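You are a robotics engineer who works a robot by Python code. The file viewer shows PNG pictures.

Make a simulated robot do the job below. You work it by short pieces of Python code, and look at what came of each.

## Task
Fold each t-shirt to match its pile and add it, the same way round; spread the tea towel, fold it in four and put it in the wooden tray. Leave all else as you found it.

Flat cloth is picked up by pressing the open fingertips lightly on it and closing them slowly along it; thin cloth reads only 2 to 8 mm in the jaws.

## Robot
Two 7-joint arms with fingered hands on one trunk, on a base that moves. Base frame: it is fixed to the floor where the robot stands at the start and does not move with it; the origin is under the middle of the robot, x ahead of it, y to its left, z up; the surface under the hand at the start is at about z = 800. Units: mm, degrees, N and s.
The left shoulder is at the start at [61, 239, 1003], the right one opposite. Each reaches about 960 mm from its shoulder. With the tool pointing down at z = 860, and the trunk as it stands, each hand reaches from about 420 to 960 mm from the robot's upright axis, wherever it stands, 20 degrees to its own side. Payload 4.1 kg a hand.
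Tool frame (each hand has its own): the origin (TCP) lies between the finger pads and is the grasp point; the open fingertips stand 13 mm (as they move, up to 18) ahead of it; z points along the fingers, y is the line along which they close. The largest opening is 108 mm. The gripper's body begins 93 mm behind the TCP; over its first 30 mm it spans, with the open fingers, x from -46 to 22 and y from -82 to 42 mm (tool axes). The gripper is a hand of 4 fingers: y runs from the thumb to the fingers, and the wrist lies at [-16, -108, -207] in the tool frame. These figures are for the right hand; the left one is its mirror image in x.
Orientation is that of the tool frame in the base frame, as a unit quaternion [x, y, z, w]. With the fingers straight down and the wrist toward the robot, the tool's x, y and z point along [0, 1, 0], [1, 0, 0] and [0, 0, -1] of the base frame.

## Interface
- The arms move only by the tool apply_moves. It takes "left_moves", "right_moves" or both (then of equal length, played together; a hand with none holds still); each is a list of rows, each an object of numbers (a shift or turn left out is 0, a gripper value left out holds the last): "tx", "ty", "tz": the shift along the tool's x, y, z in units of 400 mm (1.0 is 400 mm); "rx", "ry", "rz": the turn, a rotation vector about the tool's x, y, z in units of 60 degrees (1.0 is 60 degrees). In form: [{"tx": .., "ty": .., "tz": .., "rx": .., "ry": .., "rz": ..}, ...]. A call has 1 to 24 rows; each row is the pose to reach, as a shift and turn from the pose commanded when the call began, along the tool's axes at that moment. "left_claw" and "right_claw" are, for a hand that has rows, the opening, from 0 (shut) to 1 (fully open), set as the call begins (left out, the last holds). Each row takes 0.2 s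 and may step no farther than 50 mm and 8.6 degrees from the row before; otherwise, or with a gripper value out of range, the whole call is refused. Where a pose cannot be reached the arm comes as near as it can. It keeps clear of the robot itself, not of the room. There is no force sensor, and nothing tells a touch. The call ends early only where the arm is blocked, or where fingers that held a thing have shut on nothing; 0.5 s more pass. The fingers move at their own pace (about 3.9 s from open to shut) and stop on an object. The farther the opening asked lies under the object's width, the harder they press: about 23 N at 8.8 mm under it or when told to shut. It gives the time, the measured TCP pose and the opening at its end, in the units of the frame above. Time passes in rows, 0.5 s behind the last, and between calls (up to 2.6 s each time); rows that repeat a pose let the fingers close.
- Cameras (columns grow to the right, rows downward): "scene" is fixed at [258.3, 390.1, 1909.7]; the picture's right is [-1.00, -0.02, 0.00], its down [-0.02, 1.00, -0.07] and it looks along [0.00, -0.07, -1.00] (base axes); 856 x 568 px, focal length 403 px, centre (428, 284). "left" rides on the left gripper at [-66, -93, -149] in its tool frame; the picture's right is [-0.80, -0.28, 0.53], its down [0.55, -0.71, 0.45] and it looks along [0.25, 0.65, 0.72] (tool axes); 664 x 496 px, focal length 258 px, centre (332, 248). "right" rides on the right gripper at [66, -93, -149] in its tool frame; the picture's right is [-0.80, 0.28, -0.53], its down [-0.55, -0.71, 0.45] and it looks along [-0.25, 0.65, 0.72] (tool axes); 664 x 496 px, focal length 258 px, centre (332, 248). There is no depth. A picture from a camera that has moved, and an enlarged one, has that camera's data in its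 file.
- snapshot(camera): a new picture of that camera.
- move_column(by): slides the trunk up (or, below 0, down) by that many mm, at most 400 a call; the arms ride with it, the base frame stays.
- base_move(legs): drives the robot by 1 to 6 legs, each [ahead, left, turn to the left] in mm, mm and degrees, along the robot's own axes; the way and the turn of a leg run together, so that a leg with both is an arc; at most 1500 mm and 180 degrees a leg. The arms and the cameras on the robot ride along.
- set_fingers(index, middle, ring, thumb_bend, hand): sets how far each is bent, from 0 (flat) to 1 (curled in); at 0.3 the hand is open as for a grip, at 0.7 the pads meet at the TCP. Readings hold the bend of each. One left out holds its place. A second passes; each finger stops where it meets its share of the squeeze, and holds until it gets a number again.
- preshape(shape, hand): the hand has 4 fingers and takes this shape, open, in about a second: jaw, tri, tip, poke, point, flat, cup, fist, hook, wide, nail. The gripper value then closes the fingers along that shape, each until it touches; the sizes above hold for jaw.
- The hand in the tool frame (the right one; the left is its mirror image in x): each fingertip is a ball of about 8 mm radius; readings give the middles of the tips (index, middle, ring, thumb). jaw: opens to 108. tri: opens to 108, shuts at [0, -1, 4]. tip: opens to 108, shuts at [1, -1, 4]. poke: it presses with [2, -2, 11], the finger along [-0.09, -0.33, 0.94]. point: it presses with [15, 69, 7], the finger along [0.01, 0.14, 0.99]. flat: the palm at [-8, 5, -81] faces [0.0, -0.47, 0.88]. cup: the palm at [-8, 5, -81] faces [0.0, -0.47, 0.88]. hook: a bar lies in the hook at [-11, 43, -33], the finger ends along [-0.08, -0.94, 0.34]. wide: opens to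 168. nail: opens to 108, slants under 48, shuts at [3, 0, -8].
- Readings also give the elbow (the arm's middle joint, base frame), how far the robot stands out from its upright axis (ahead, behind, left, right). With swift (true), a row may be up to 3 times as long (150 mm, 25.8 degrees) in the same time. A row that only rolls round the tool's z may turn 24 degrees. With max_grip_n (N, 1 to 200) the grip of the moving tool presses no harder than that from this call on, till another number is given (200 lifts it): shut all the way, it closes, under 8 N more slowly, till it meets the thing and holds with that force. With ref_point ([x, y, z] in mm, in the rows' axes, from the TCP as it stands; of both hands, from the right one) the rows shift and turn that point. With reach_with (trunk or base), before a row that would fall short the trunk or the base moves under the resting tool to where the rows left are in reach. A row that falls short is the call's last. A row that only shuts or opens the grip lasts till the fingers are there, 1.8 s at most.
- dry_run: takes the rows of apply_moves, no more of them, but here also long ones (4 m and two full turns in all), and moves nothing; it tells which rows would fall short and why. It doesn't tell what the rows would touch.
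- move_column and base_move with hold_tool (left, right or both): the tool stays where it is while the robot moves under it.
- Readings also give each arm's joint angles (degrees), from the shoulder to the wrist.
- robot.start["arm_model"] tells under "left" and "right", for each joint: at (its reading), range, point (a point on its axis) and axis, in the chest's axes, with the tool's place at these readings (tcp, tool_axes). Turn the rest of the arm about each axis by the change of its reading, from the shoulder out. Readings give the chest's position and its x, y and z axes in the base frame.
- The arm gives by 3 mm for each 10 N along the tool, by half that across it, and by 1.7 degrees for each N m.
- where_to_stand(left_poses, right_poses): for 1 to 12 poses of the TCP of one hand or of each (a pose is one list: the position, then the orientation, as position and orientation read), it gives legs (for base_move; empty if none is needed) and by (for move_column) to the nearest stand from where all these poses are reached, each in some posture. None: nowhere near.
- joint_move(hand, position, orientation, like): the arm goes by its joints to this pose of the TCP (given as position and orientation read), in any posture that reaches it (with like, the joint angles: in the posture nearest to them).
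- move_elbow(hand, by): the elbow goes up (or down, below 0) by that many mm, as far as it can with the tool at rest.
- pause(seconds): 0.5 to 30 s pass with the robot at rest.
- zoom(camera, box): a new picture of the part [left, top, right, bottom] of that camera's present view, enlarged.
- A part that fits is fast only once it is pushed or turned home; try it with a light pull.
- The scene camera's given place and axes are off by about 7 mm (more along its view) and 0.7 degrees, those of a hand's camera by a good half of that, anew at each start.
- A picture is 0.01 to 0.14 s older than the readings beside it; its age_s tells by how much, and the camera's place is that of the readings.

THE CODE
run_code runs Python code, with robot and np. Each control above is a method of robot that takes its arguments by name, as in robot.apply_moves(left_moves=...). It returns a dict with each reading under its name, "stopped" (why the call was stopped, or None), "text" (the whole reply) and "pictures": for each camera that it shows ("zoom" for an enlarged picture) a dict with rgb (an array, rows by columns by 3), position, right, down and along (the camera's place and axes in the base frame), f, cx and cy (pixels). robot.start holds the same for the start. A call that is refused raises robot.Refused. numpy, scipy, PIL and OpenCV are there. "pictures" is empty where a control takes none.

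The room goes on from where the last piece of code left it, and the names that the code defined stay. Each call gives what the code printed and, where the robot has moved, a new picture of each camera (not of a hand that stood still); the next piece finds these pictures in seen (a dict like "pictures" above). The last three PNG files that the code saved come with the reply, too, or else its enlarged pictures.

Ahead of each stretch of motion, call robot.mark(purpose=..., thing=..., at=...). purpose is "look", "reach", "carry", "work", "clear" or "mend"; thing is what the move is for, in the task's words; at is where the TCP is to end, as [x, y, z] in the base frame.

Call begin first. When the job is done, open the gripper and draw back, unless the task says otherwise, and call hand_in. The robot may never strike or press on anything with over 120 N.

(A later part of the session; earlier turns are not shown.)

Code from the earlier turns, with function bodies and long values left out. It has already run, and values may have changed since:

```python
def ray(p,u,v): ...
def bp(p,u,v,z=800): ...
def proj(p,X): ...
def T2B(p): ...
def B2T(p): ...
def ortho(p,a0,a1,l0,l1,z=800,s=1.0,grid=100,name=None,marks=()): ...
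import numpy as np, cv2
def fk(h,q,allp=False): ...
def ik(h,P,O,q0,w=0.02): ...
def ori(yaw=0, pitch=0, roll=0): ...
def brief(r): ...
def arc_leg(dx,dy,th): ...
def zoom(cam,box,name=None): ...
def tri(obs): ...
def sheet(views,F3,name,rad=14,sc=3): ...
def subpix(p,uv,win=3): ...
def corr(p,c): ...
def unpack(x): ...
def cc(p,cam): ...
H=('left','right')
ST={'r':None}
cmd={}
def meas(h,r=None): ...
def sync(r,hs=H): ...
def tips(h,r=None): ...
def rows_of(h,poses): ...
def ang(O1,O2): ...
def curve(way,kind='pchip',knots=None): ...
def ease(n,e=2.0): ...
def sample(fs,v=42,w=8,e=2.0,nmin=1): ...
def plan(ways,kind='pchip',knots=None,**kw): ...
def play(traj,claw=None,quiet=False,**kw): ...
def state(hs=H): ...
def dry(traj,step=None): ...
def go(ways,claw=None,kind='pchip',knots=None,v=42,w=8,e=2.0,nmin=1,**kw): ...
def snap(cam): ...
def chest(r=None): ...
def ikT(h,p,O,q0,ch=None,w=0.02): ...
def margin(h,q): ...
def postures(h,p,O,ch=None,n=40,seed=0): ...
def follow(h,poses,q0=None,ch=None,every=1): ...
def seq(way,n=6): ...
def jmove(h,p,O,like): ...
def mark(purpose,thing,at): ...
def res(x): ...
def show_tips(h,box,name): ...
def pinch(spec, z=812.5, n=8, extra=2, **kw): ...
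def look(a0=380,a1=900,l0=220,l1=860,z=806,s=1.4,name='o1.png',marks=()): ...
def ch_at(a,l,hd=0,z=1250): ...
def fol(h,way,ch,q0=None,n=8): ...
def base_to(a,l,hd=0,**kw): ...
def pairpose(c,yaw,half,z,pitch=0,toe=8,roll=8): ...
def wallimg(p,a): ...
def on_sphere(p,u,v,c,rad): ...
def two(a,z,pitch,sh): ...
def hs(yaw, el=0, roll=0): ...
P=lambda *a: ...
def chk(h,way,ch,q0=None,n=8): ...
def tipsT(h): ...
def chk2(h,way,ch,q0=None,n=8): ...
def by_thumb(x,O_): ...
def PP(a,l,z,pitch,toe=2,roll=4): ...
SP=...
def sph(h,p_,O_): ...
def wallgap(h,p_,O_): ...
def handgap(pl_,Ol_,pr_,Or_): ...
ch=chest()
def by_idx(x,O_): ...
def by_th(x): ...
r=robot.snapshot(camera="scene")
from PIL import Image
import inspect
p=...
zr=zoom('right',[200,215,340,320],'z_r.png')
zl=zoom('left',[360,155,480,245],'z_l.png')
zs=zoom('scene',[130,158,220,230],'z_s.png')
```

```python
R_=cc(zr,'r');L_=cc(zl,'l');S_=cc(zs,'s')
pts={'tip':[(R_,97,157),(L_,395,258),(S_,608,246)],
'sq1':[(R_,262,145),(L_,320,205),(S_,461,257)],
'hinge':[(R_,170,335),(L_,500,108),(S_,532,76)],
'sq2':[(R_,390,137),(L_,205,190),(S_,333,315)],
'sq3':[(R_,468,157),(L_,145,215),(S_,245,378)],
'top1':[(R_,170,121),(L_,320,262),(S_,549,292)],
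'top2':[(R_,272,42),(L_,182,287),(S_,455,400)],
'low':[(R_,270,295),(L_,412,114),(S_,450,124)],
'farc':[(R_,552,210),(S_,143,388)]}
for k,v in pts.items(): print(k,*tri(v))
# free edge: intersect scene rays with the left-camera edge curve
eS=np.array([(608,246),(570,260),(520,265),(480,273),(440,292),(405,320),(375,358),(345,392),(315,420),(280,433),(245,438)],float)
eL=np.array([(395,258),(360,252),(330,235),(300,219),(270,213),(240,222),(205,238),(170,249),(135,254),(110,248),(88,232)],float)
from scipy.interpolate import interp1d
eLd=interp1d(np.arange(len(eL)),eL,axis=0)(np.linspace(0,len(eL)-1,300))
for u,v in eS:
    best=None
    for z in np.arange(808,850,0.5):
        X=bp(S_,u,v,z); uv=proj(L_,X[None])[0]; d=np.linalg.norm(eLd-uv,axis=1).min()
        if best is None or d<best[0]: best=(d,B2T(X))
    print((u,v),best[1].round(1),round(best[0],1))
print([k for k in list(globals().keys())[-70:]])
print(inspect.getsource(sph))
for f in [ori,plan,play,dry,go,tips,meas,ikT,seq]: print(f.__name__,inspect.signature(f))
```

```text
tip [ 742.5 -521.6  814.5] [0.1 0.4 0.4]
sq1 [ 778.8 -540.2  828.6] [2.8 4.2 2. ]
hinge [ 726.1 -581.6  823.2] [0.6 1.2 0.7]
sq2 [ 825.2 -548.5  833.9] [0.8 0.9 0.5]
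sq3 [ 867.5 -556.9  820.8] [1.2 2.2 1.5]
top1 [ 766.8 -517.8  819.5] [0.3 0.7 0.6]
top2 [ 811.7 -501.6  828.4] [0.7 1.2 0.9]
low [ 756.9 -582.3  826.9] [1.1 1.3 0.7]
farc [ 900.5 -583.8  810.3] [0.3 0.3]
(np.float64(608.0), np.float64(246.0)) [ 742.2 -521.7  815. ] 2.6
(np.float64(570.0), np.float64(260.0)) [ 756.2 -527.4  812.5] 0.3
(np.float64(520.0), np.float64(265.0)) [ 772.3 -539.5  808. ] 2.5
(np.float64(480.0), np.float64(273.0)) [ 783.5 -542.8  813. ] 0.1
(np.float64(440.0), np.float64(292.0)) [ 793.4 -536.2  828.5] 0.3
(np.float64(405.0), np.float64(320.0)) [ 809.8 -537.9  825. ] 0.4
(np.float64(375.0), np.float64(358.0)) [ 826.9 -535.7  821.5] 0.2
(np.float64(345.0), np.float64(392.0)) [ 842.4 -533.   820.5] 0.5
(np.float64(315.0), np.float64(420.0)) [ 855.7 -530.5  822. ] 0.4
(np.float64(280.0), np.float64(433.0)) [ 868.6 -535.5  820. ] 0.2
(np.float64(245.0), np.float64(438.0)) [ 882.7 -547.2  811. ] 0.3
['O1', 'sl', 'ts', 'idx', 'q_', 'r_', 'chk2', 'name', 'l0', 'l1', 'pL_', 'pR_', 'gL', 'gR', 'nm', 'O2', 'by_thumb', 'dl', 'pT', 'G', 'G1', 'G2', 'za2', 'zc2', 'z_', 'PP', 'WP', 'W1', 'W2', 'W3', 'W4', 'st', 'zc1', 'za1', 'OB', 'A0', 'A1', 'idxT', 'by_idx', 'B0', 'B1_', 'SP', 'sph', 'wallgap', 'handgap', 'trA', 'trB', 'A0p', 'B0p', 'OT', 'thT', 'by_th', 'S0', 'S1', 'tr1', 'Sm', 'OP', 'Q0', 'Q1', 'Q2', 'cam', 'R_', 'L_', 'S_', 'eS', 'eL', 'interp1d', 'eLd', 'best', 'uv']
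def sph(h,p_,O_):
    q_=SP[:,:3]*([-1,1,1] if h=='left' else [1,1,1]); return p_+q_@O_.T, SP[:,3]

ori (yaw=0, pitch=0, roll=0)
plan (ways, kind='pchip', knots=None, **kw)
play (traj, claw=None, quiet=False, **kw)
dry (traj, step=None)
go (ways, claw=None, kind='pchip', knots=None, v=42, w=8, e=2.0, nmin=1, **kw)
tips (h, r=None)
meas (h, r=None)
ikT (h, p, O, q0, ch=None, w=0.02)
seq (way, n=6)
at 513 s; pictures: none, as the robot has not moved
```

```python
for k in ['A0','A1','B0','B1_','A0p','B0p','S0','S1','Sm','Q0','Q1','Q2','idxT','thT']:
    print(k,np.round(globals()[k],1) if not isinstance(globals()[k],(tuple,list,dict)) else globals()[k])
for k in ['OB','OT','OP']: print(k,np.round(globals()[k],2).tolist())
for h in H:
    print(h,np.round(cmd[h][0],1),np.round(cmd[h][1],2).tolist()); print(tipsT(h).round(1))
print(SP)
print(np.round(ori(0),2).tolist(),np.round(ori(30),2).tolist(),np.round(ori(0,10),2).tolist(),np.round(ori(0,0,10),2).tolist())
zr2=zoom('right',[115,135,335,310],'z_r.png'); zl2=zoom('left',[320,160,480,300],'z_l.png'); zs2=zoom('scene',[125,160,265,280],'z_s.png')
```

```text
A0 [ 866. -547.  825.]
A1 [ 885. -552.  824.]
B0 [ 787.7 -598.4  821. ]
B1_ [ 744.7 -591.4  821. ]
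A0p [ 866. -547.  822.]
B0p [ 780.3 -594.6  818.4]
S0 [ 789. -486.  825.]
S1 [ 802. -592.  824.]
Sm [ 798.4 -562.3  824.3]
Q0 [ 806. -573.  823.]
Q1 [ 784.  -554.   821.2]
Q2 [ 824.  -554.   821.5]
idxT [9. 4. 4.]
thT [  4.7 -47.5   2.7]
OB [[-0.43, 0.91, -0.01], [0.9, 0.42, -0.1], [-0.09, -0.05, -0.99]]
OT [[0.96, 0.23, 0.15], [0.28, -0.81, -0.52], [0.0, 0.54, -0.84]]
OP [[0.05, 1.0, 0.01], [1.0, -0.05, -0.0], [0.0, 0.01, -1.0]]
left [ 600. -230.  985.] [[0.64, 0.73, 0.24], [0.77, -0.61, -0.2], [0.0, 0.31, -0.95]]
[[ -9.3  47.1   4.1]
 [  9.2  46.4   4.3]
 [ 27.5  47.7   0.1]
 [  5.1 -48.2   3. ]]
right [ 690. -665.  960.] [[-0.53, 0.82, 0.21], [0.85, 0.51, 0.13], [-0.0, 0.24, -0.97]]
[[  7.9  38.1   4.9]
 [-10.1  37.7   3.9]
 [-28.4  39.2   0.6]
 [ -4.4 -39.2   3. ]]
[[   9.    4.    4.    8.]
 [ -10.    3.    4.    8.]
 [ -27.    4.    0.    8.]
 [   2.   -5.    2.    8.]
 [   9.   18.  -14.   10.]
 [ -10.   18.  -14.   10.]
 [ -28.   18.  -17.   10.]
 [   9.   35.  -38.   11.]
 [ -10.   35.  -38.   11.]
 [ -29.   35.  -40.   11.]
 [  10.   32.  -82.   13.]
 [ -33.   32.  -82.   14.]
 [   0.  -22.  -16.   11.]
 [  -3.  -40.  -42.   13.]
 [  -8.  -40.  -85.   22.]
 [ -13.    0. -105.   38.]
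 [ -14.  -45. -140.   36.]
 [ -16. -108. -207.   52.]
 [  66.  -93. -149.   22.]]
[[0.0, 1.0, 0.0], [1.0, 0.0, 0.0], [0.0, 0.0, -1.0]] [[-0.5, 0.87, 0.0], [0.87, 0.5, 0.0], [0.0, 0.0, -1.0]] [[0.0, 0.98, 0.17], [1.0, 0.0, 0.0], [0.0, 0.17, -0.98]] [[0.0, 1.0, 0.0], [0.98, 0.0, 0.17], [0.17, 0.0, -0.98]]
at 513 s; pictures: z_r.png, z_l.png, z_s.png
```

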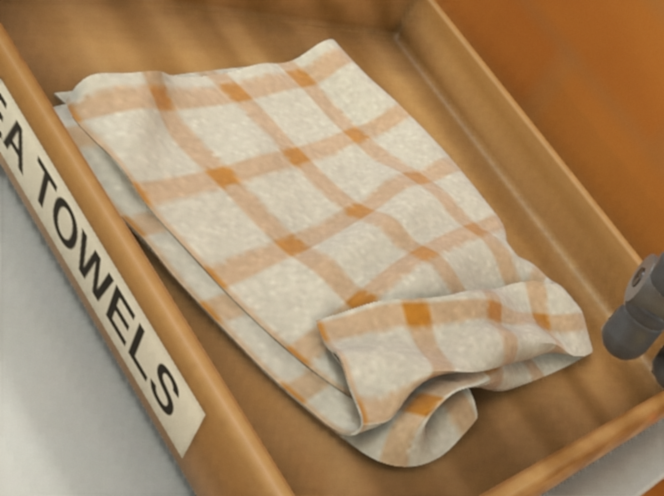

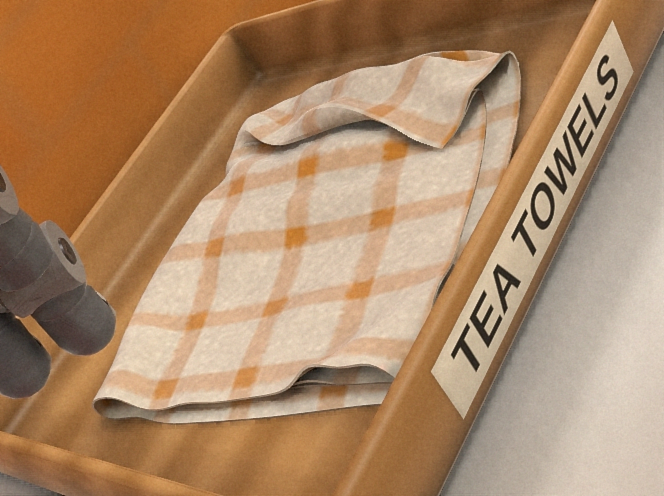

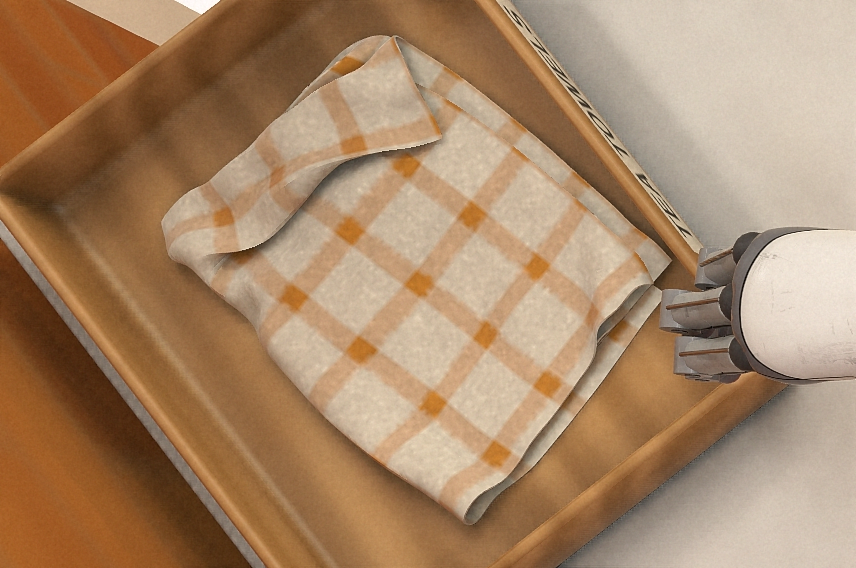

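```python
R_=cc(zr2,'r');L_=cc(zl2,'l');S_=cc(zs2,'s')
sq=[((405,166),(358,301),(395,152)),((349,231),(424,254),(307,166)),((293,298),(478,232),(236,185)),
((471,215),(290,245),(382,218)),((419,284),(356,210),(295,238)),((361,349),(418,179),(213,247)),
((537,266),(223,175),(358,291)),((486,334),(296,156),(275,307)),((432,404),(354,134),(197,321)),
((546,384),(233,91),(246,380)),((495,454),(301,76),(165,389))]
for s_,r_,l_ in sq: print(*tri([(S_,*s_),(R_,*r_),(L_,*l_)]))
# tray floor corner
print('floor', tri([(S_,57,207),(R_,398,38)]) )
print([k for k in ST['r'].keys()])
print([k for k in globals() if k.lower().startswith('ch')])
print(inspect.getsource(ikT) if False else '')
```

```text
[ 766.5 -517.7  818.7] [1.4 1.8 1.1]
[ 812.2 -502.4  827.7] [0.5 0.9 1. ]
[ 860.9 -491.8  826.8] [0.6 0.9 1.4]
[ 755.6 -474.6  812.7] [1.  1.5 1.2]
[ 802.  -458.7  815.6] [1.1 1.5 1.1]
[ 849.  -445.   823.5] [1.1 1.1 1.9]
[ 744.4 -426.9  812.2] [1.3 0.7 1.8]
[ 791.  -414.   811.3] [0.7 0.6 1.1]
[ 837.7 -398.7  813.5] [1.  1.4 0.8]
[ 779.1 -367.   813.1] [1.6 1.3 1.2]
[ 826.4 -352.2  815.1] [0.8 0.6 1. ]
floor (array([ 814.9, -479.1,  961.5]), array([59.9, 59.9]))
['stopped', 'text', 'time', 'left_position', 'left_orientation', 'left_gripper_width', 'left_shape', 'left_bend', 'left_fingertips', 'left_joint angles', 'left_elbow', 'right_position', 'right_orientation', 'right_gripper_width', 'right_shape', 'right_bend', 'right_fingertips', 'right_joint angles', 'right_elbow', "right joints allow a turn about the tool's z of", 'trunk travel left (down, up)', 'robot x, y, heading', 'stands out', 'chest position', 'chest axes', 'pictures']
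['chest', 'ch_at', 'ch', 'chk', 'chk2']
at 513 s; pictures: none, as the robot has not moved
```

```python
OL0=ori(-15,0.9,-4); OL1=ori(-28,0.9,-4)
pL0=P(788,-420,819.8); pL1=P(806,-384,819.8)
wayL=[(P(745,-378,905),ori(-20,5,-3)),(P(786,-418,852),OL0),(pL0,OL0)]
trL=plan({'left':wayL},v=36,w=7)
d=dry(trL); print(d['text'][:400])
tl=tipsT('left')
for p_,O_ in [(pL0,OL0),(pL1,OL1)]: print((p_+tl@O_.T).round(1))
q=chk2('left',[cmd['left']]+wayL+[(pL1,OL1)],ch)
# open-hand sphere model
def sph2(h,p_,O_,w):
    S=SP.copy(); o=w/2+8
    S[0:3,1]=o; S[3,1]=-o; S[3,0]=-5
    S[4:7,1]=np.maximum(S[4:7,1],o+6); S[7:10,1]=np.maximum(S[7:10,1],o+10); S[12,1]=-o-4; S[13,1]=min(-40,-o-4)
    q_=S[:,:3]*([-1,1,1] if h=='left' else [1,1,1]); return p_+q_@O_.T,S[:,3]
def wg2(h,p_,O_,w):
    X,r_=sph2(h,p_,O_,w); g=[]
    for x,rr in zip(X,r_):
        dz=max(0,x[2]-855)
        ds=[np.hypot(max(0,x[1]+630) if x[1]>-637 else -637-x[1],dz),np.hypot(max(0,x[0]-667) if x[0]>660 else 660-x[0],dz),np.hypot(max(0,941-x[0]),dz),np.hypot(max(0,-287-x[1]) if x[1]<-280 else x[1]+280,dz)]
        g.append(min(ds)-rr)
    return round(min(g),1),int(np.argmin(g))
def hg2(pl_,Ol_,wl,pr_,Or_,wr):
    X,r1=sph2('left',pl_,Ol_,wl); Y,r2=sph2('right',pr_,Or_,wr); D=np.linalg.norm(X[:,None]-Y[None],axis=2)-r1[:,None]-r2[None]; return round(D.min(),1),np.unravel_index(D.argmin(),D.shape)
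print([wg2('left',p_,O_,79) for p_,O_ in seq([cmd['left']]+wayL[:1],6)],[wg2('left',p_,O_,79) for p_,O_ in wayL+[(pL1,OL1)]])
for yaw in [0,8,15]:
  for roll in [0,5,10]:
    O_=ori(yaw,0,roll)
    print(yaw,roll,hg2(pL1,OL1,79,P(785,-490,822),O_,79),wg2('right',P(780,-580,822),O_,79))
for yaw in [0,10]:
    chk2('right',[cmd['right'],(P(785,-490,880),ori(yaw,0,8)),(P(785,-490,822),ori(yaw,0,8)),(P(780,-580,822),ori(yaw,0,0))],ch)
```

```text
every row is in reach
left fingertips at the last pose, as now bent (base frame): [[921.0, 194.0, 817.0], [914.0, 210.0, 815.0], [907.0, 227.0, 818.0], [829.0, 167.0, 815.0]]
every row is in reach
left fingertips at the last pose, as now bent (base frame): [[921.0, 194.0, 817.0], [914.0, 210.0, 815.0], [907.0, 227.0, 818.0], [829.0, 167.0, 815.0]]
[[ 831.1 -441.4  817.1]
 [ 835.2 -423.5  815.6]
 [ 841.2 -405.9  818.5]
 [ 742.8 -402.8  815.7]]
[[ 843.1 -414.6  817.1]
 [ 851.2 -398.   815.6]
 [ 861.  -382.2  818.5]
 [ 765.8 -357.1  815.7]]
    left [ 745. -378.  905.] [69, 47, -69, 100, 49, -58, 57] e0 m15 j4 [ 423.  -42. 1088.]
    left [ 786. -418.  852.] [71, 35, -72, 83, 50, -57, 57] e0 m46 j6 [ 450. -112. 1064.]
    left [ 788. -420.  820.] [69, 33, -73, 80, 47, -54, 58] e0 m56 j2 [ 447. -120. 1046.]
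    left [ 806. -384.  820.] [70, 36, -73, 75, 63, -46, 33] e0 m57 j2 [ 446. -104. 1063.]
[(np.float64(108.1), 3), (np.float64(86.7), 3), (np.float64(70.4), 3), (np.float64(58.7), 3), (np.float64(48.6), 3), (np.float64(48.2), 3)] [(np.float64(48.2), 3), (np.float64(59.4), 12), (np.float64(59.4), 13), (np.float64(54.5), 13)]
0 0 (np.float64(-8.0), (np.int64(18), np.int64(18))) (np.float64(11.1), 9)
0 5 (np.float64(5.4), (np.int64(18), np.int64(18))) (np.float64(7.1), 9)
0 10 (np.float64(19.4), (np.int64(18), np.int64(18))) (np.float64(3.6), 9)
8 0 (np.float64(6.9), (np.int64(18), np.int64(18))) (np.float64(19.1), 9)
8 5 (np.float64(19.5), (np.int64(18), np.int64(18))) (np.float64(15.3), 9)
8 10 (np.float64(33.0), (np.int64(18), np.int64(18))) (np.float64(11.9), 9)
15 0 (np.float64(20.6), (np.int64(18), np.int64(18))) (np.float64(22.0), 13)
15 5 (np.float64(32.4), (np.int64(18), np.int64(18))) (np.float64(18.4), 13)
15 10 (np.float64(35.8), (np.int64(4), np.int64(4))) (np.float64(14.9), 13)
    right [ 785. -490.  880.] [60, 20, -45, 80, 31, -79, 58] e0 m31 j6 [ 434. -750.  978.]
    right [ 785. -490.  822.] [56, 19, -47, 77, 28, -73, 58] e0 m36 j6 [ 421. -748.  952.]
    right [ 780. -580.  822.] [54, 27, -47, 83, 28, -77, 54] e0 m38 j6 [ 410. -803.  956.]
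    right [ 785. -490.  880.] [61, 22, -45, 80, 38, -75, 48] e0 m31 j6 [ 435. -763.  985.]
    right [ 785. -490.  822.] [57, 21, -47, 77, 34, -69, 48] e0 m41 j2 [ 422. -759.  959.]
    right [ 780. -580.  822.] [54, 29, -47, 83, 34, -72, 44] e0 m43 j6 [ 409. -816.  962.]
at 513 s; pictures: scene
```

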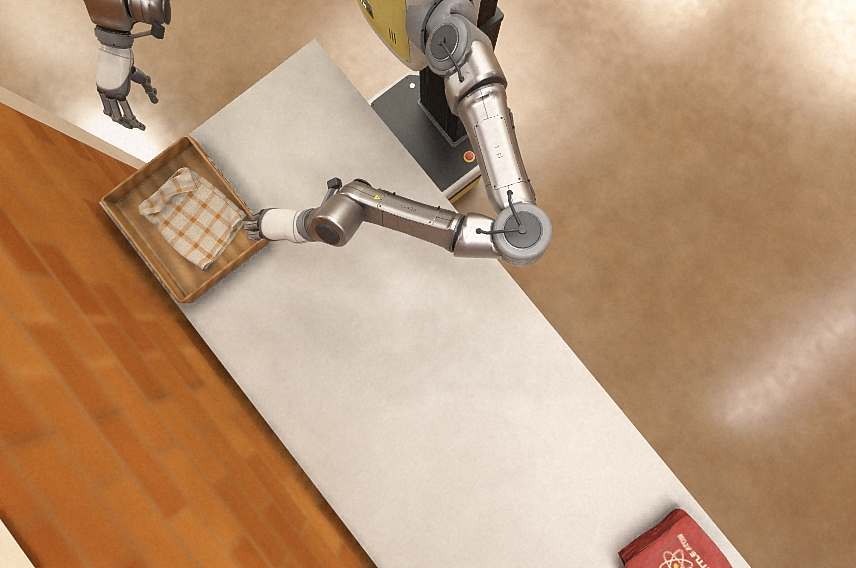

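```python
mark('mend','tea towel: hold it and draw it square in the tray',pL1)
r=play(trL); state()
print(np.round(tips('left'),1))
```

```text
t515.9 left [ 787.5 -418.8  822.2] err [-0.5  1.2  2.4] 0.1deg w 79.3 tipz [819.4 817.9 820.8 818.2] q [69, 34, -72, 82, 47, -55, 58]
t515.9 left [ 787.5 -418.8  822.2] err [-0.5  1.2  2.4] 0.1deg w 79.3 tipz [819.4 817.9 820.8 818.2] q [69, 34, -72, 82, 47, -55, 58]
t515.9 right [ 689.5 -665.7  959.8] err [-0.5 -0.7 -0.2] 0.1deg w 61.9 tipz [964.3 965.2 968.8 947.4] q [44, 53, -31, 116, 53, -66, 26]
[[ 830.5 -440.3  819.4]
 [ 834.7 -422.3  817.9]
 [ 840.7 -404.7  820.8]
 [ 742.2 -401.6  818.2]]
at 516 s; pictures: scene, left
```

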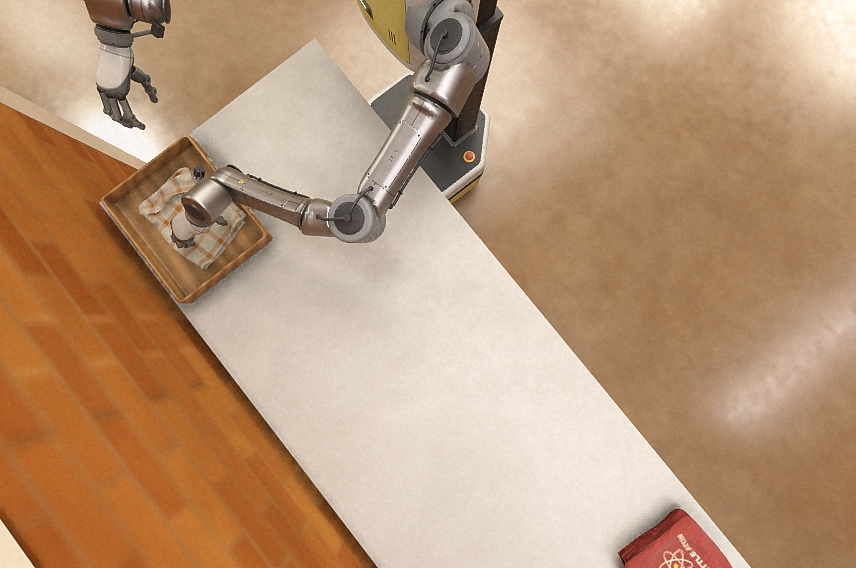

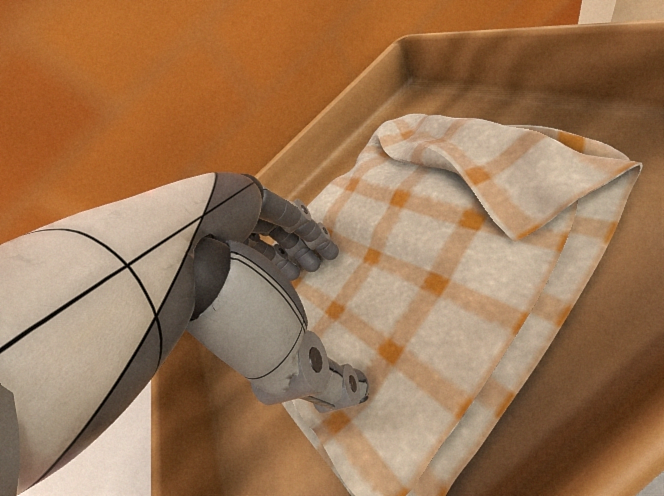

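```python
pL1=P(806,-384,820.8)
tr=plan({'left':[(P(792,-412,820.8),ori(-18,0.9,-4)),(pL1,OL1)]},v=9,w=3,nmin=5)
r=play(tr); 
zr2=zoom('right',[115,115,335,310],'z_r.png'); look(640,980,-680,-260,z=812,s=3.0)
```

```text
t517.6 left [ 805.9 -383.8  822.7] err [-0.1  0.2  1.9] 0.3deg w 79.0 tipz [819.9 819.2 821.4 819. ] q [71, 37, -73, 76, 64, -46, 34]
at 518 s; pictures: scene, left, z_r.png, o1.png
```

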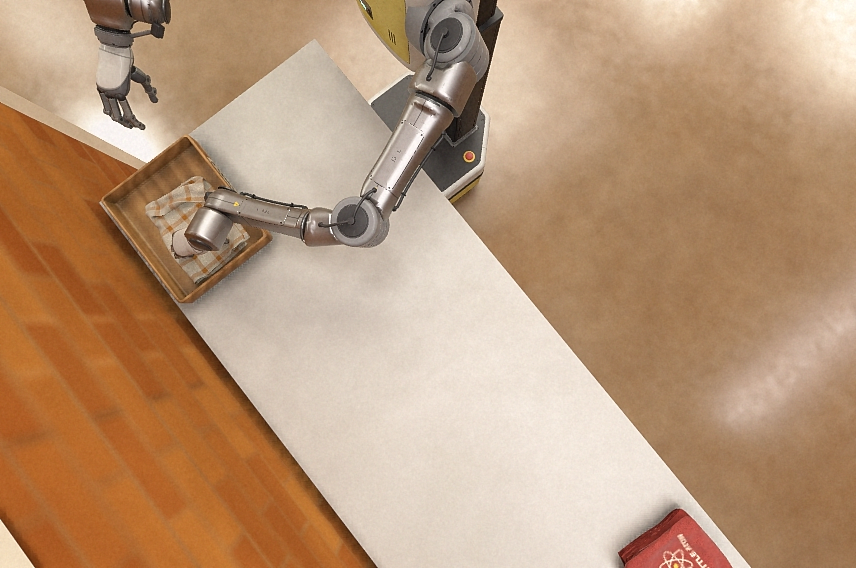

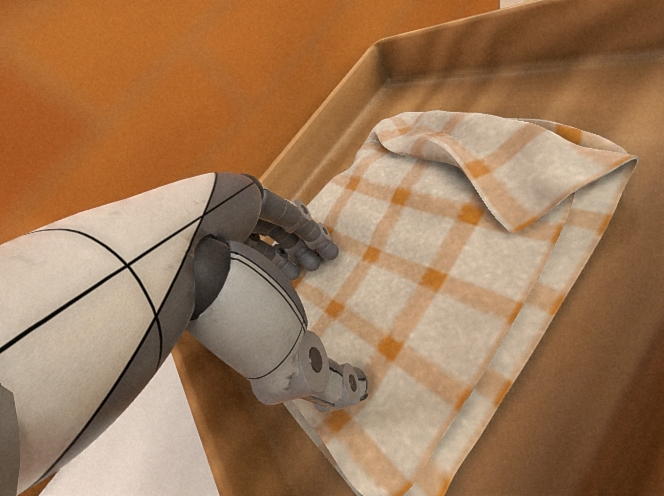

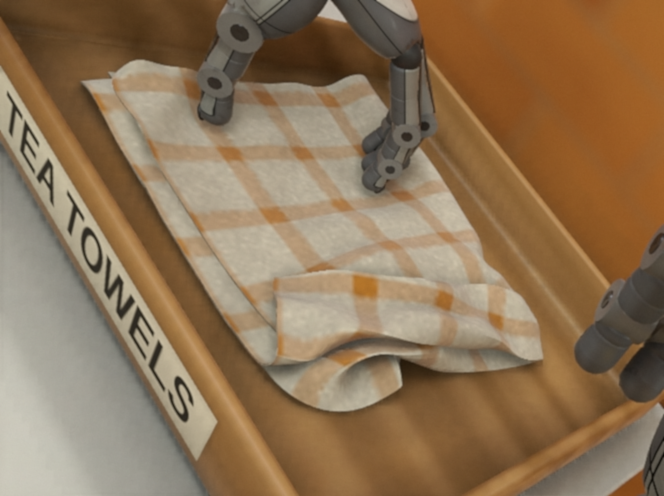

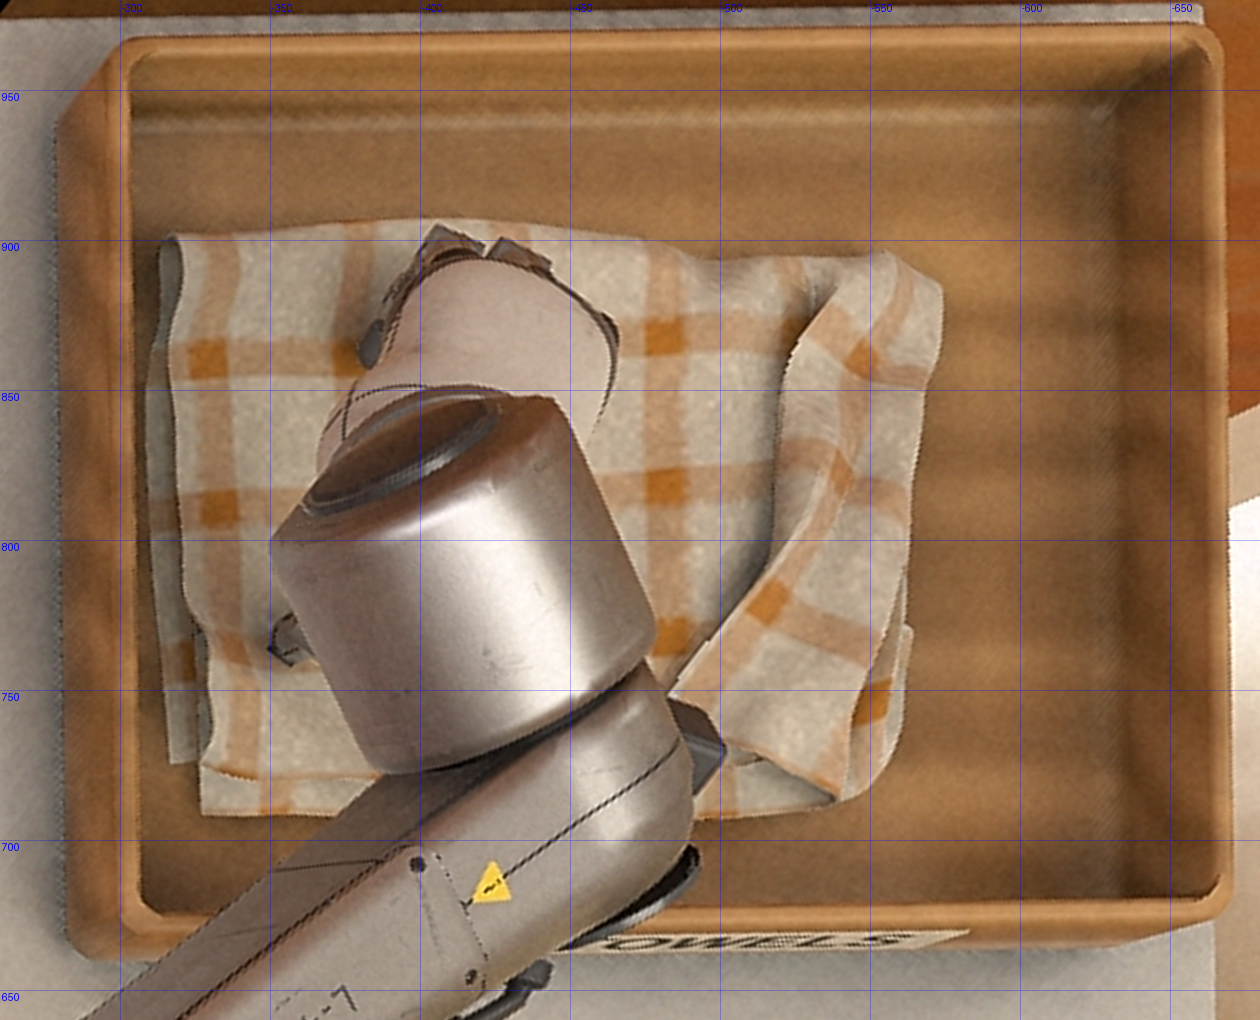

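```python
OR0=ori(12,1,7); OR1=ori(10,0.5,2); OR2=ori(8,0.3,-3)
pR0=P(797,-483,824.3); pR1=P(794,-535,823.6); pR2=P(790,-586,822.6)
wayR=[(P(765,-545,905),ori(18,5,6)),(P(795,-487,850),OR0),(pR0,OR0)]
sw=[(pR1,OR1),(pR2,OR2)]
up=[(P(788,-590,845),OR2),(P(780,-590,885),ori(10,2,0))]
tr_=tipsT('right')
for p_,O_ in [(pR0,OR0)]+sw: print((p_+tr_@O_.T).round(1).tolist())
pl,Ol=meas('left')
allw=[cmd['right']]+wayR+sw+up
for i in range(len(allw)-1):
    s_=seq(allw[i:i+2],5)
    print(allw[i+1][0],min(hg2(pl,Ol,79,p_,O_,62)[0] for p_,O_ in s_),min(wg2('right',p_,O_,62)[0] for p_,O_ in s_))
q=chk2('right',allw,ch)
trR=plan({'right':wayR},v=34,w=7); print(dry(trR)['text'][:60])
```

```text
[[832.6, -466.8, 821.1], [835.9, -484.5, 819.9], [841.3, -502.3, 820.9], [759.6, -495.1, 820.1]]
[[830.2, -520.4, 819.3], [832.9, -538.3, 819.7], [837.5, -556.1, 822.4], [756.2, -546.0, 820.1]]
[[826.7, -573.1, 817.5], [828.8, -590.9, 819.4], [832.8, -608.7, 823.7], [751.8, -596.0, 819.6]]
[ 765. -545.  905.] 103.4 58.1
[ 795. -487.  850.] 34.8 68.1
[ 797.  -483.   824.3] 25.0 75.6
[ 794.  -535.   823.6] 31.9 63.0
[ 790.  -586.   822.6] 66.8 13.4
[ 788. -590.  845.] 95.4 10.7
[ 780. -590.  885.] 103.2 11.0
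    right [ 765. -545.  905.] [56, 32, -42, 93, 41, -72, 40] e0 m30 j6 [ 414. -830.  982.]
    right [ 795. -487.  850.] [60, 21, -47, 76, 37, -69, 45] e0 m43 j2 [ 432. -757.  977.]
    right [ 797. -483.  824.] [59, 20, -48, 74, 35, -66, 45] e0 m43 j2 [ 428. -750.  967.]
    right [ 794. -535.  824.] [57, 24, -48, 78, 33, -70, 45] e0 m43 j6 [ 422. -780.  967.]
    right [ 790. -586.  823.] [56, 28, -49, 81, 31, -73, 45] e0 m42 j6 [ 415. -809.  967.]
    right [ 788. -590.  845.] [57, 29, -48, 83, 33, -75, 45] e0 m40 j6 [ 417. -815.  977.]
    right [ 780. -590.  885.] [57, 32, -45, 89, 36, -77, 44] e0 m38 j6 [ 416. -831.  986.]
every row is in reach
right fingertips at the last pose, as now bent (base frame): [[938.0, 175.0, 821.0], [953.0, 164.0, 820.0], [968.0, 153.0, 822.0], [900.0, 107.0, 820.0]]
every row is in reach
right fingertips at the last pose, as
at 518 s; pictures: scene
```

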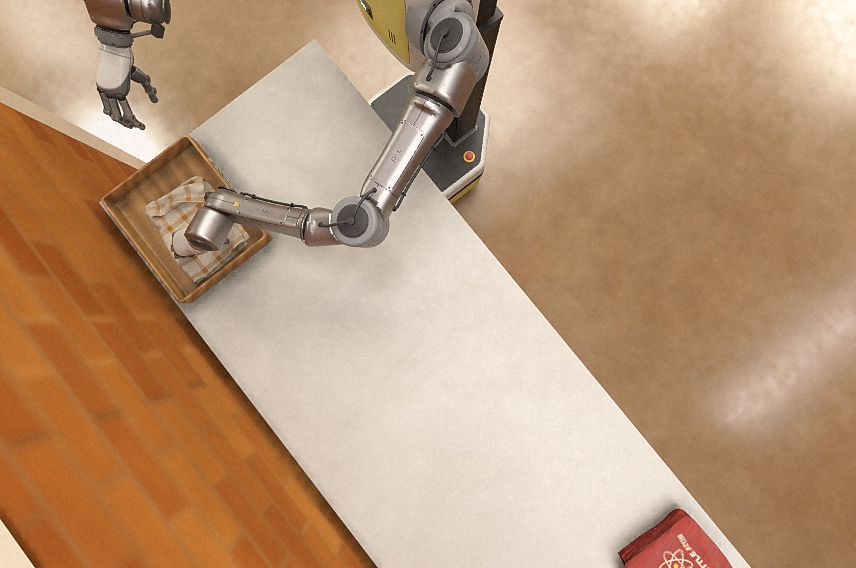

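```python
mark('mend','tea towel: stroke the turned-back edge flat',pR2)
r=play(trR); state()
print(np.round(tips('right'),1))
zl=zoom('left',[330,60,660,330],'z_l.png')
```

```text
t520.0 right [ 797.5 -482.9  824.2] err [ 0.5  0.1 -0.1] 0.2deg w 61.9 tipz [820.9 819.8 820.9 821.6] q [58, 20, -47, 74, 35, -68, 45]
t520.0 left [ 806.  -382.5  822.8] err [0.  1.5 2. ] 0.3deg w 79.8 tipz [820.1 817.9 821.6 818.9] q [71, 37, -73, 76, 63, -46, 34]
t520.0 right [ 797.5 -482.9  824.2] err [ 0.5  0.1 -0.1] 0.2deg w 61.9 tipz [820.9 819.8 820.9 821.6] q [58, 20, -47, 74, 35, -68, 45]
[[ 833.1 -466.7  820.9]
 [ 836.4 -484.4  819.8]
 [ 841.8 -502.2  820.9]
 [ 759.8 -495.2  821.6]]
at 520 s; pictures: scene, right, z_l.png
```

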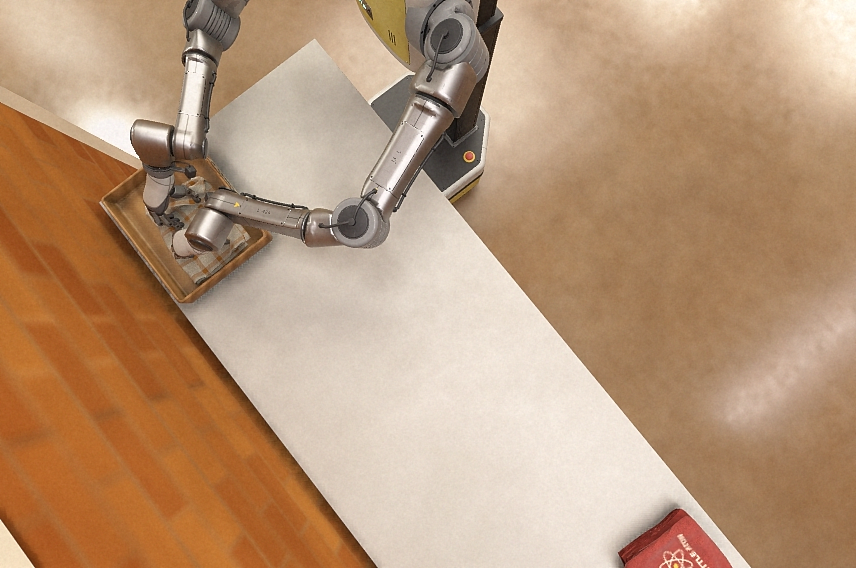

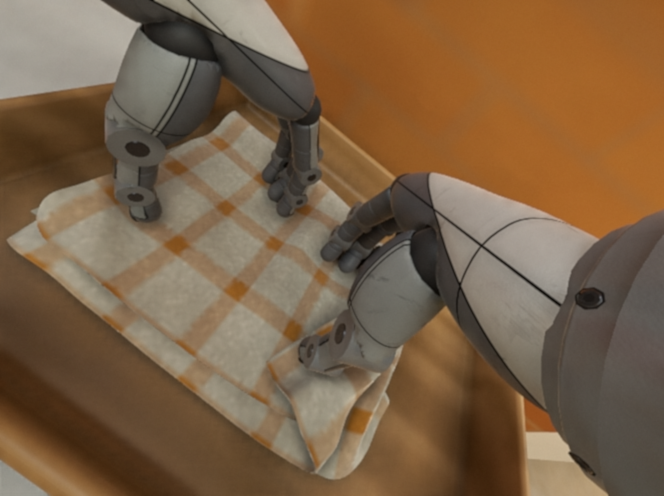

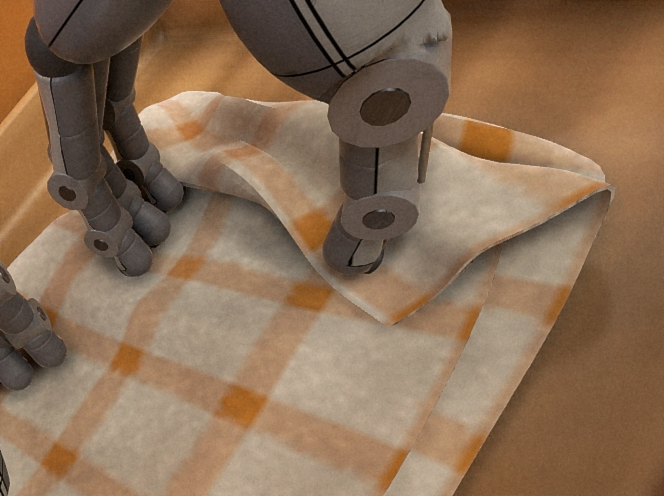

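```python
tr=plan({'right':[(P(794,-535,823.3),OR1)]},v=11,w=3,nmin=5)
r=play(tr); state()
zl=zoom('left',[330,40,660,310],'z_l.png')
```

```text
t522.0 right [ 793.9 -534.8  823.4] err [-0.1  0.2  0.1] 0.1deg w 62.7 tipz [819.1 819.4 822.1 819.9] q [57, 24, -48, 79, 34, -70, 45]
t522.0 left [ 805.6 -382.2  822.4] err [-0.4  1.8  1.6] 0.3deg w 77.2 tipz [819.7 818.5 821.2 818.3] q [71, 37, -73, 76, 64, -46, 34]
t522.0 right [ 793.9 -534.8  823.4] err [-0.1  0.2  0.1] 0.1deg w 62.7 tipz [819.1 819.4 822.1 819.9] q [57, 24, -48, 79, 34, -70, 45]
at 522 s; pictures: scene, right, z_l.png
```

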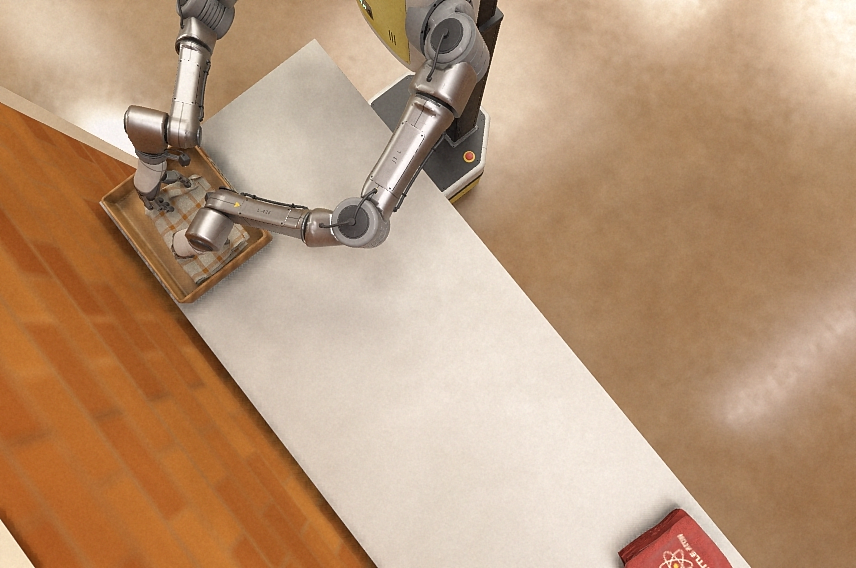

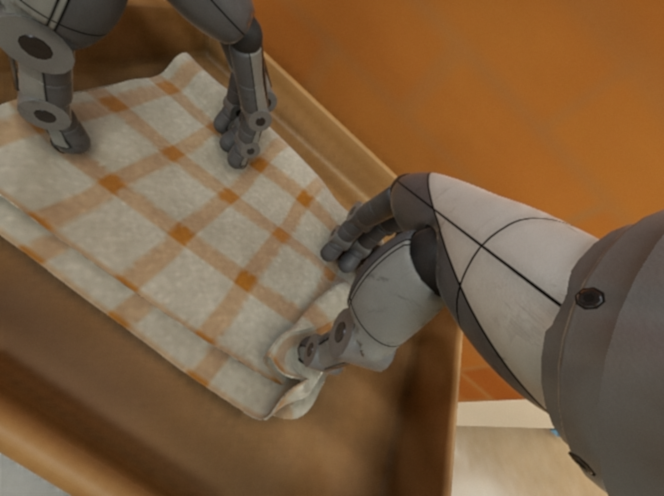

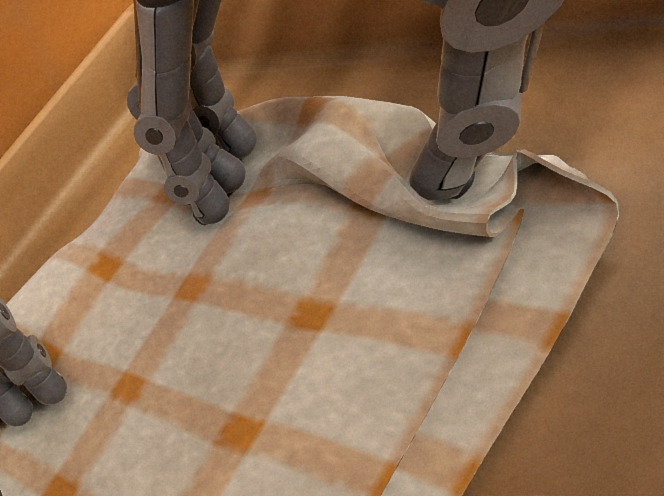

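```python
zl=zoom('left',[370,70,650,200],'z_l.png'); zr=zoom('right',[220,220,420,440],'z_r.png'); look(690,920,-640,-430,z=815,s=4.5)
```

```text
at 522 s; pictures: z_l.png, z_r.png, o1.png
```

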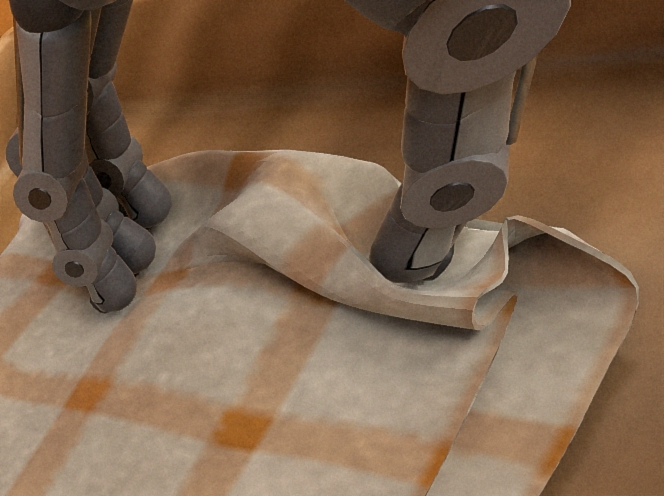

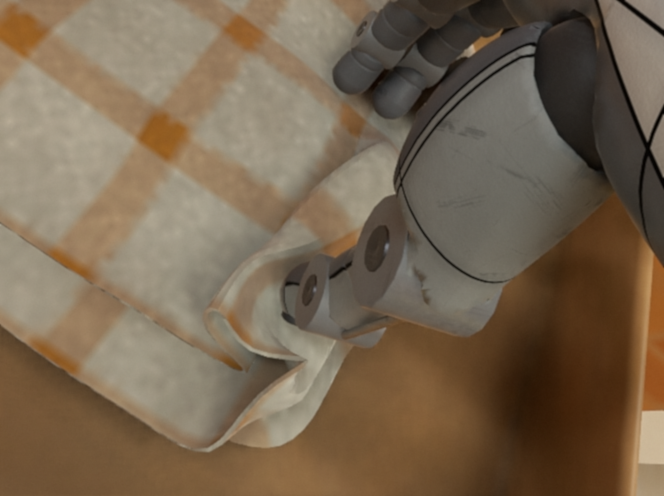

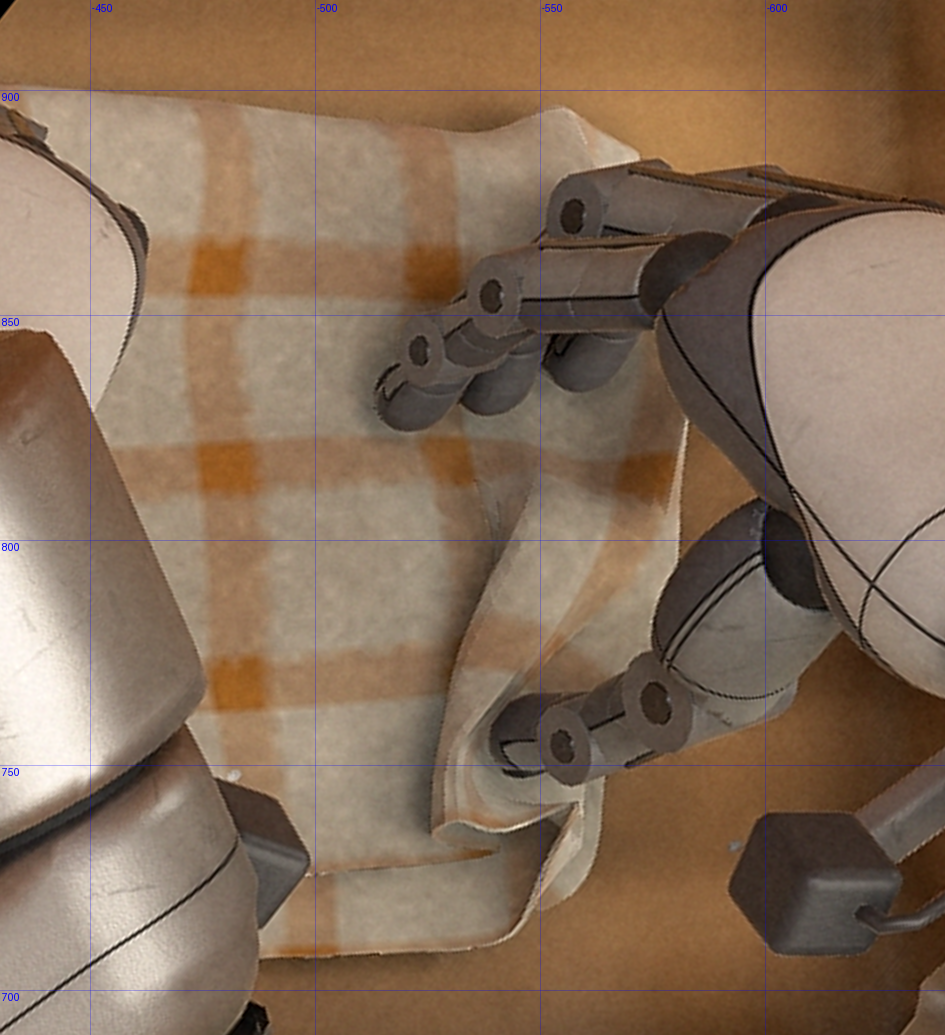

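```python
tr=plan({'right':[(P(788,-586,821.8),OR2)]},v=11,w=3,nmin=5)
r=play(tr)
zl=zoom('left',[370,50,650,200],'z_l.png'); zr=zoom('right',[180,220,420,460],'z_r.png'); look(690,920,-660,-450,z=812,s=4.5)
```

```text
t524.2 right [ 788.5 -586.4  821. ] err [ 0.5 -0.4 -0.8] 0.3deg w 61.1 tipz [816.5 817.9 822.1 817.9] q [55, 28, -48, 82, 31, -74, 45]
at 524 s; pictures: scene, right, z_l.png, z_r.png, o1.png
```

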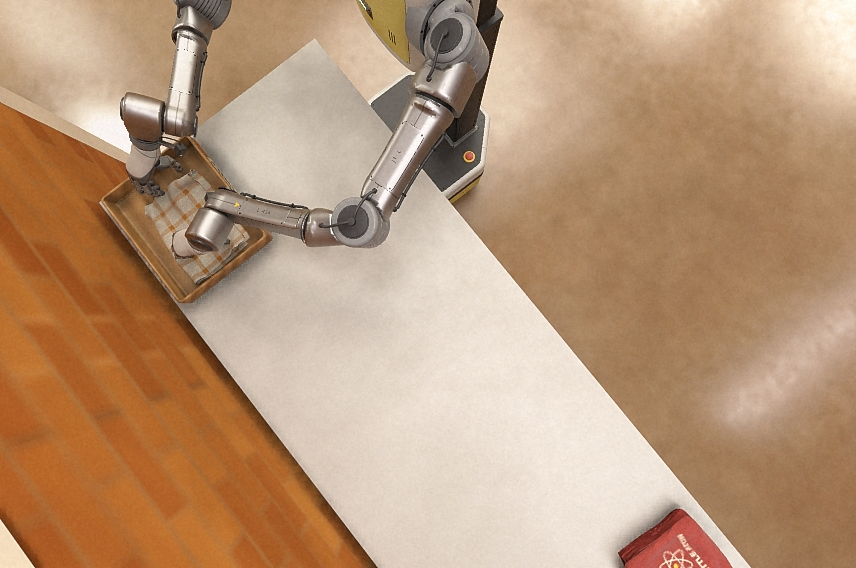

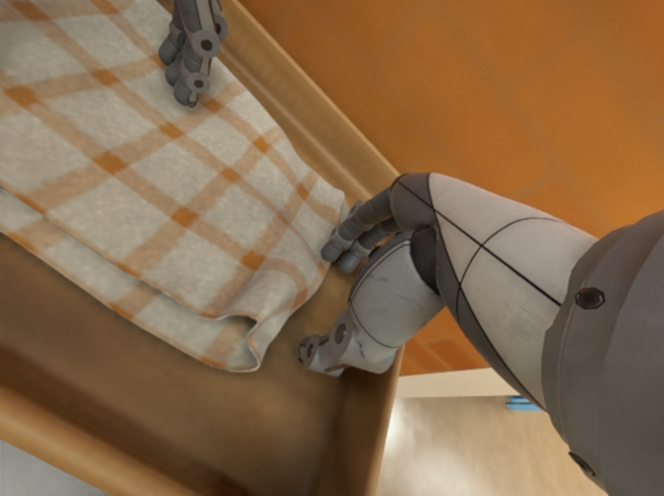

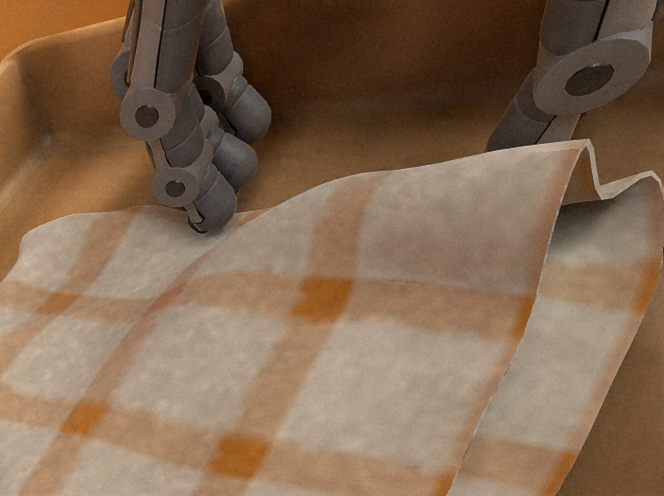

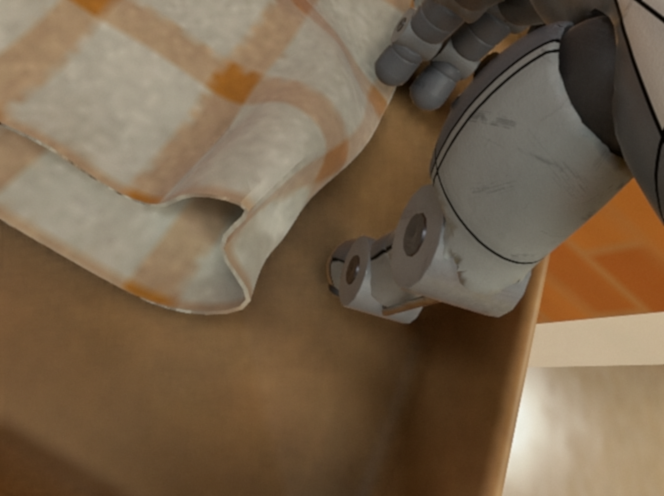

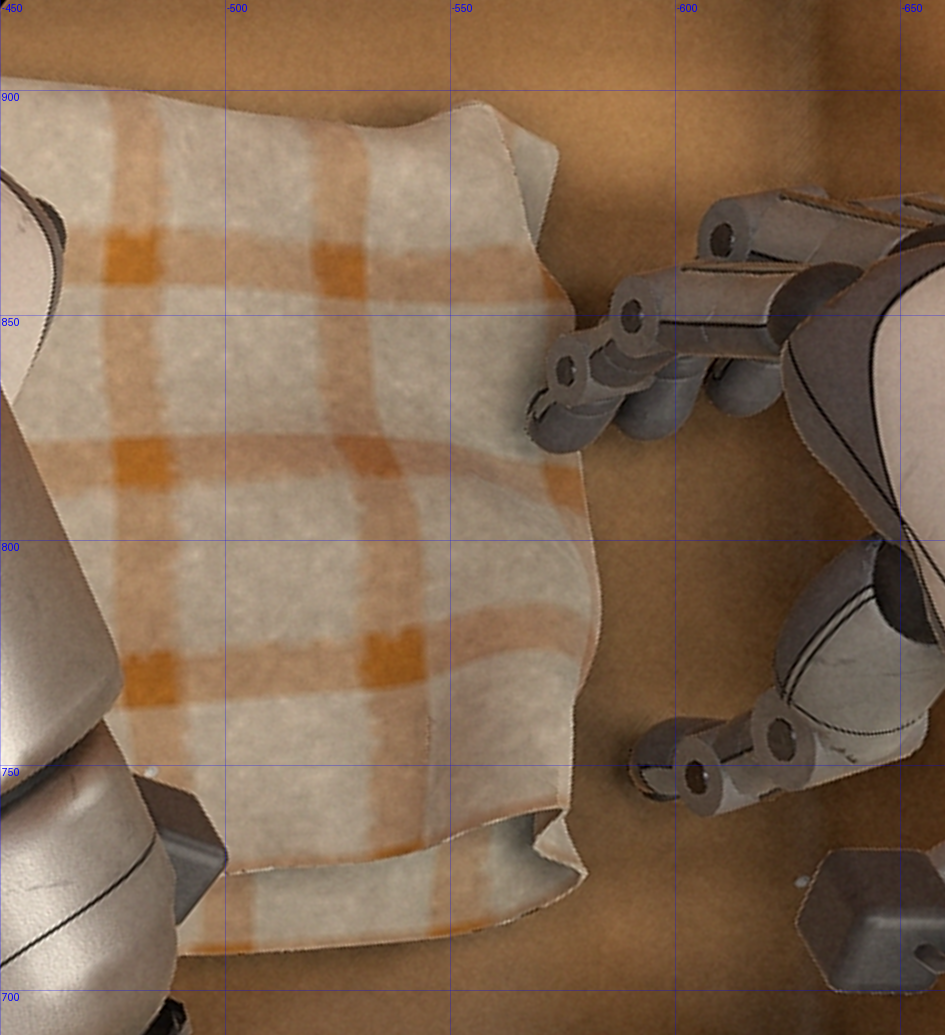

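```python
zs=zoom('scene',[135,155,225,235],'z_s.png')
R_=cc(zr,'r');L_=cc(zl,'l');S_=cc(zs,'s')
for k,v in {'top':[(R_,244,207),(L_,587,141)],'notch':[(R_,225,243),(L_,601,197)],'c2':[(R_,250,303),(L_,655,174)],'sq5near':[(R_,233,83),(L_,322,298)],'hem5':[(R_,135,196),(L_,522,315)]}.items(): print(k,*tri(v))
```

```text
top [ 731.4 -549.9  850.1] [0.6 0.6]
notch [ 727.5 -554.   834.3] [0.1 0.1]
c2 [ 722.2 -569.6  827.4] [0.3 0.3]
sq5near [ 770.9 -529.5  823.1] [0.9 0.9]
hem5 [ 728.8 -530.6  822.4] [1.5 1.5]
at 524 s; pictures: z_s.png
```

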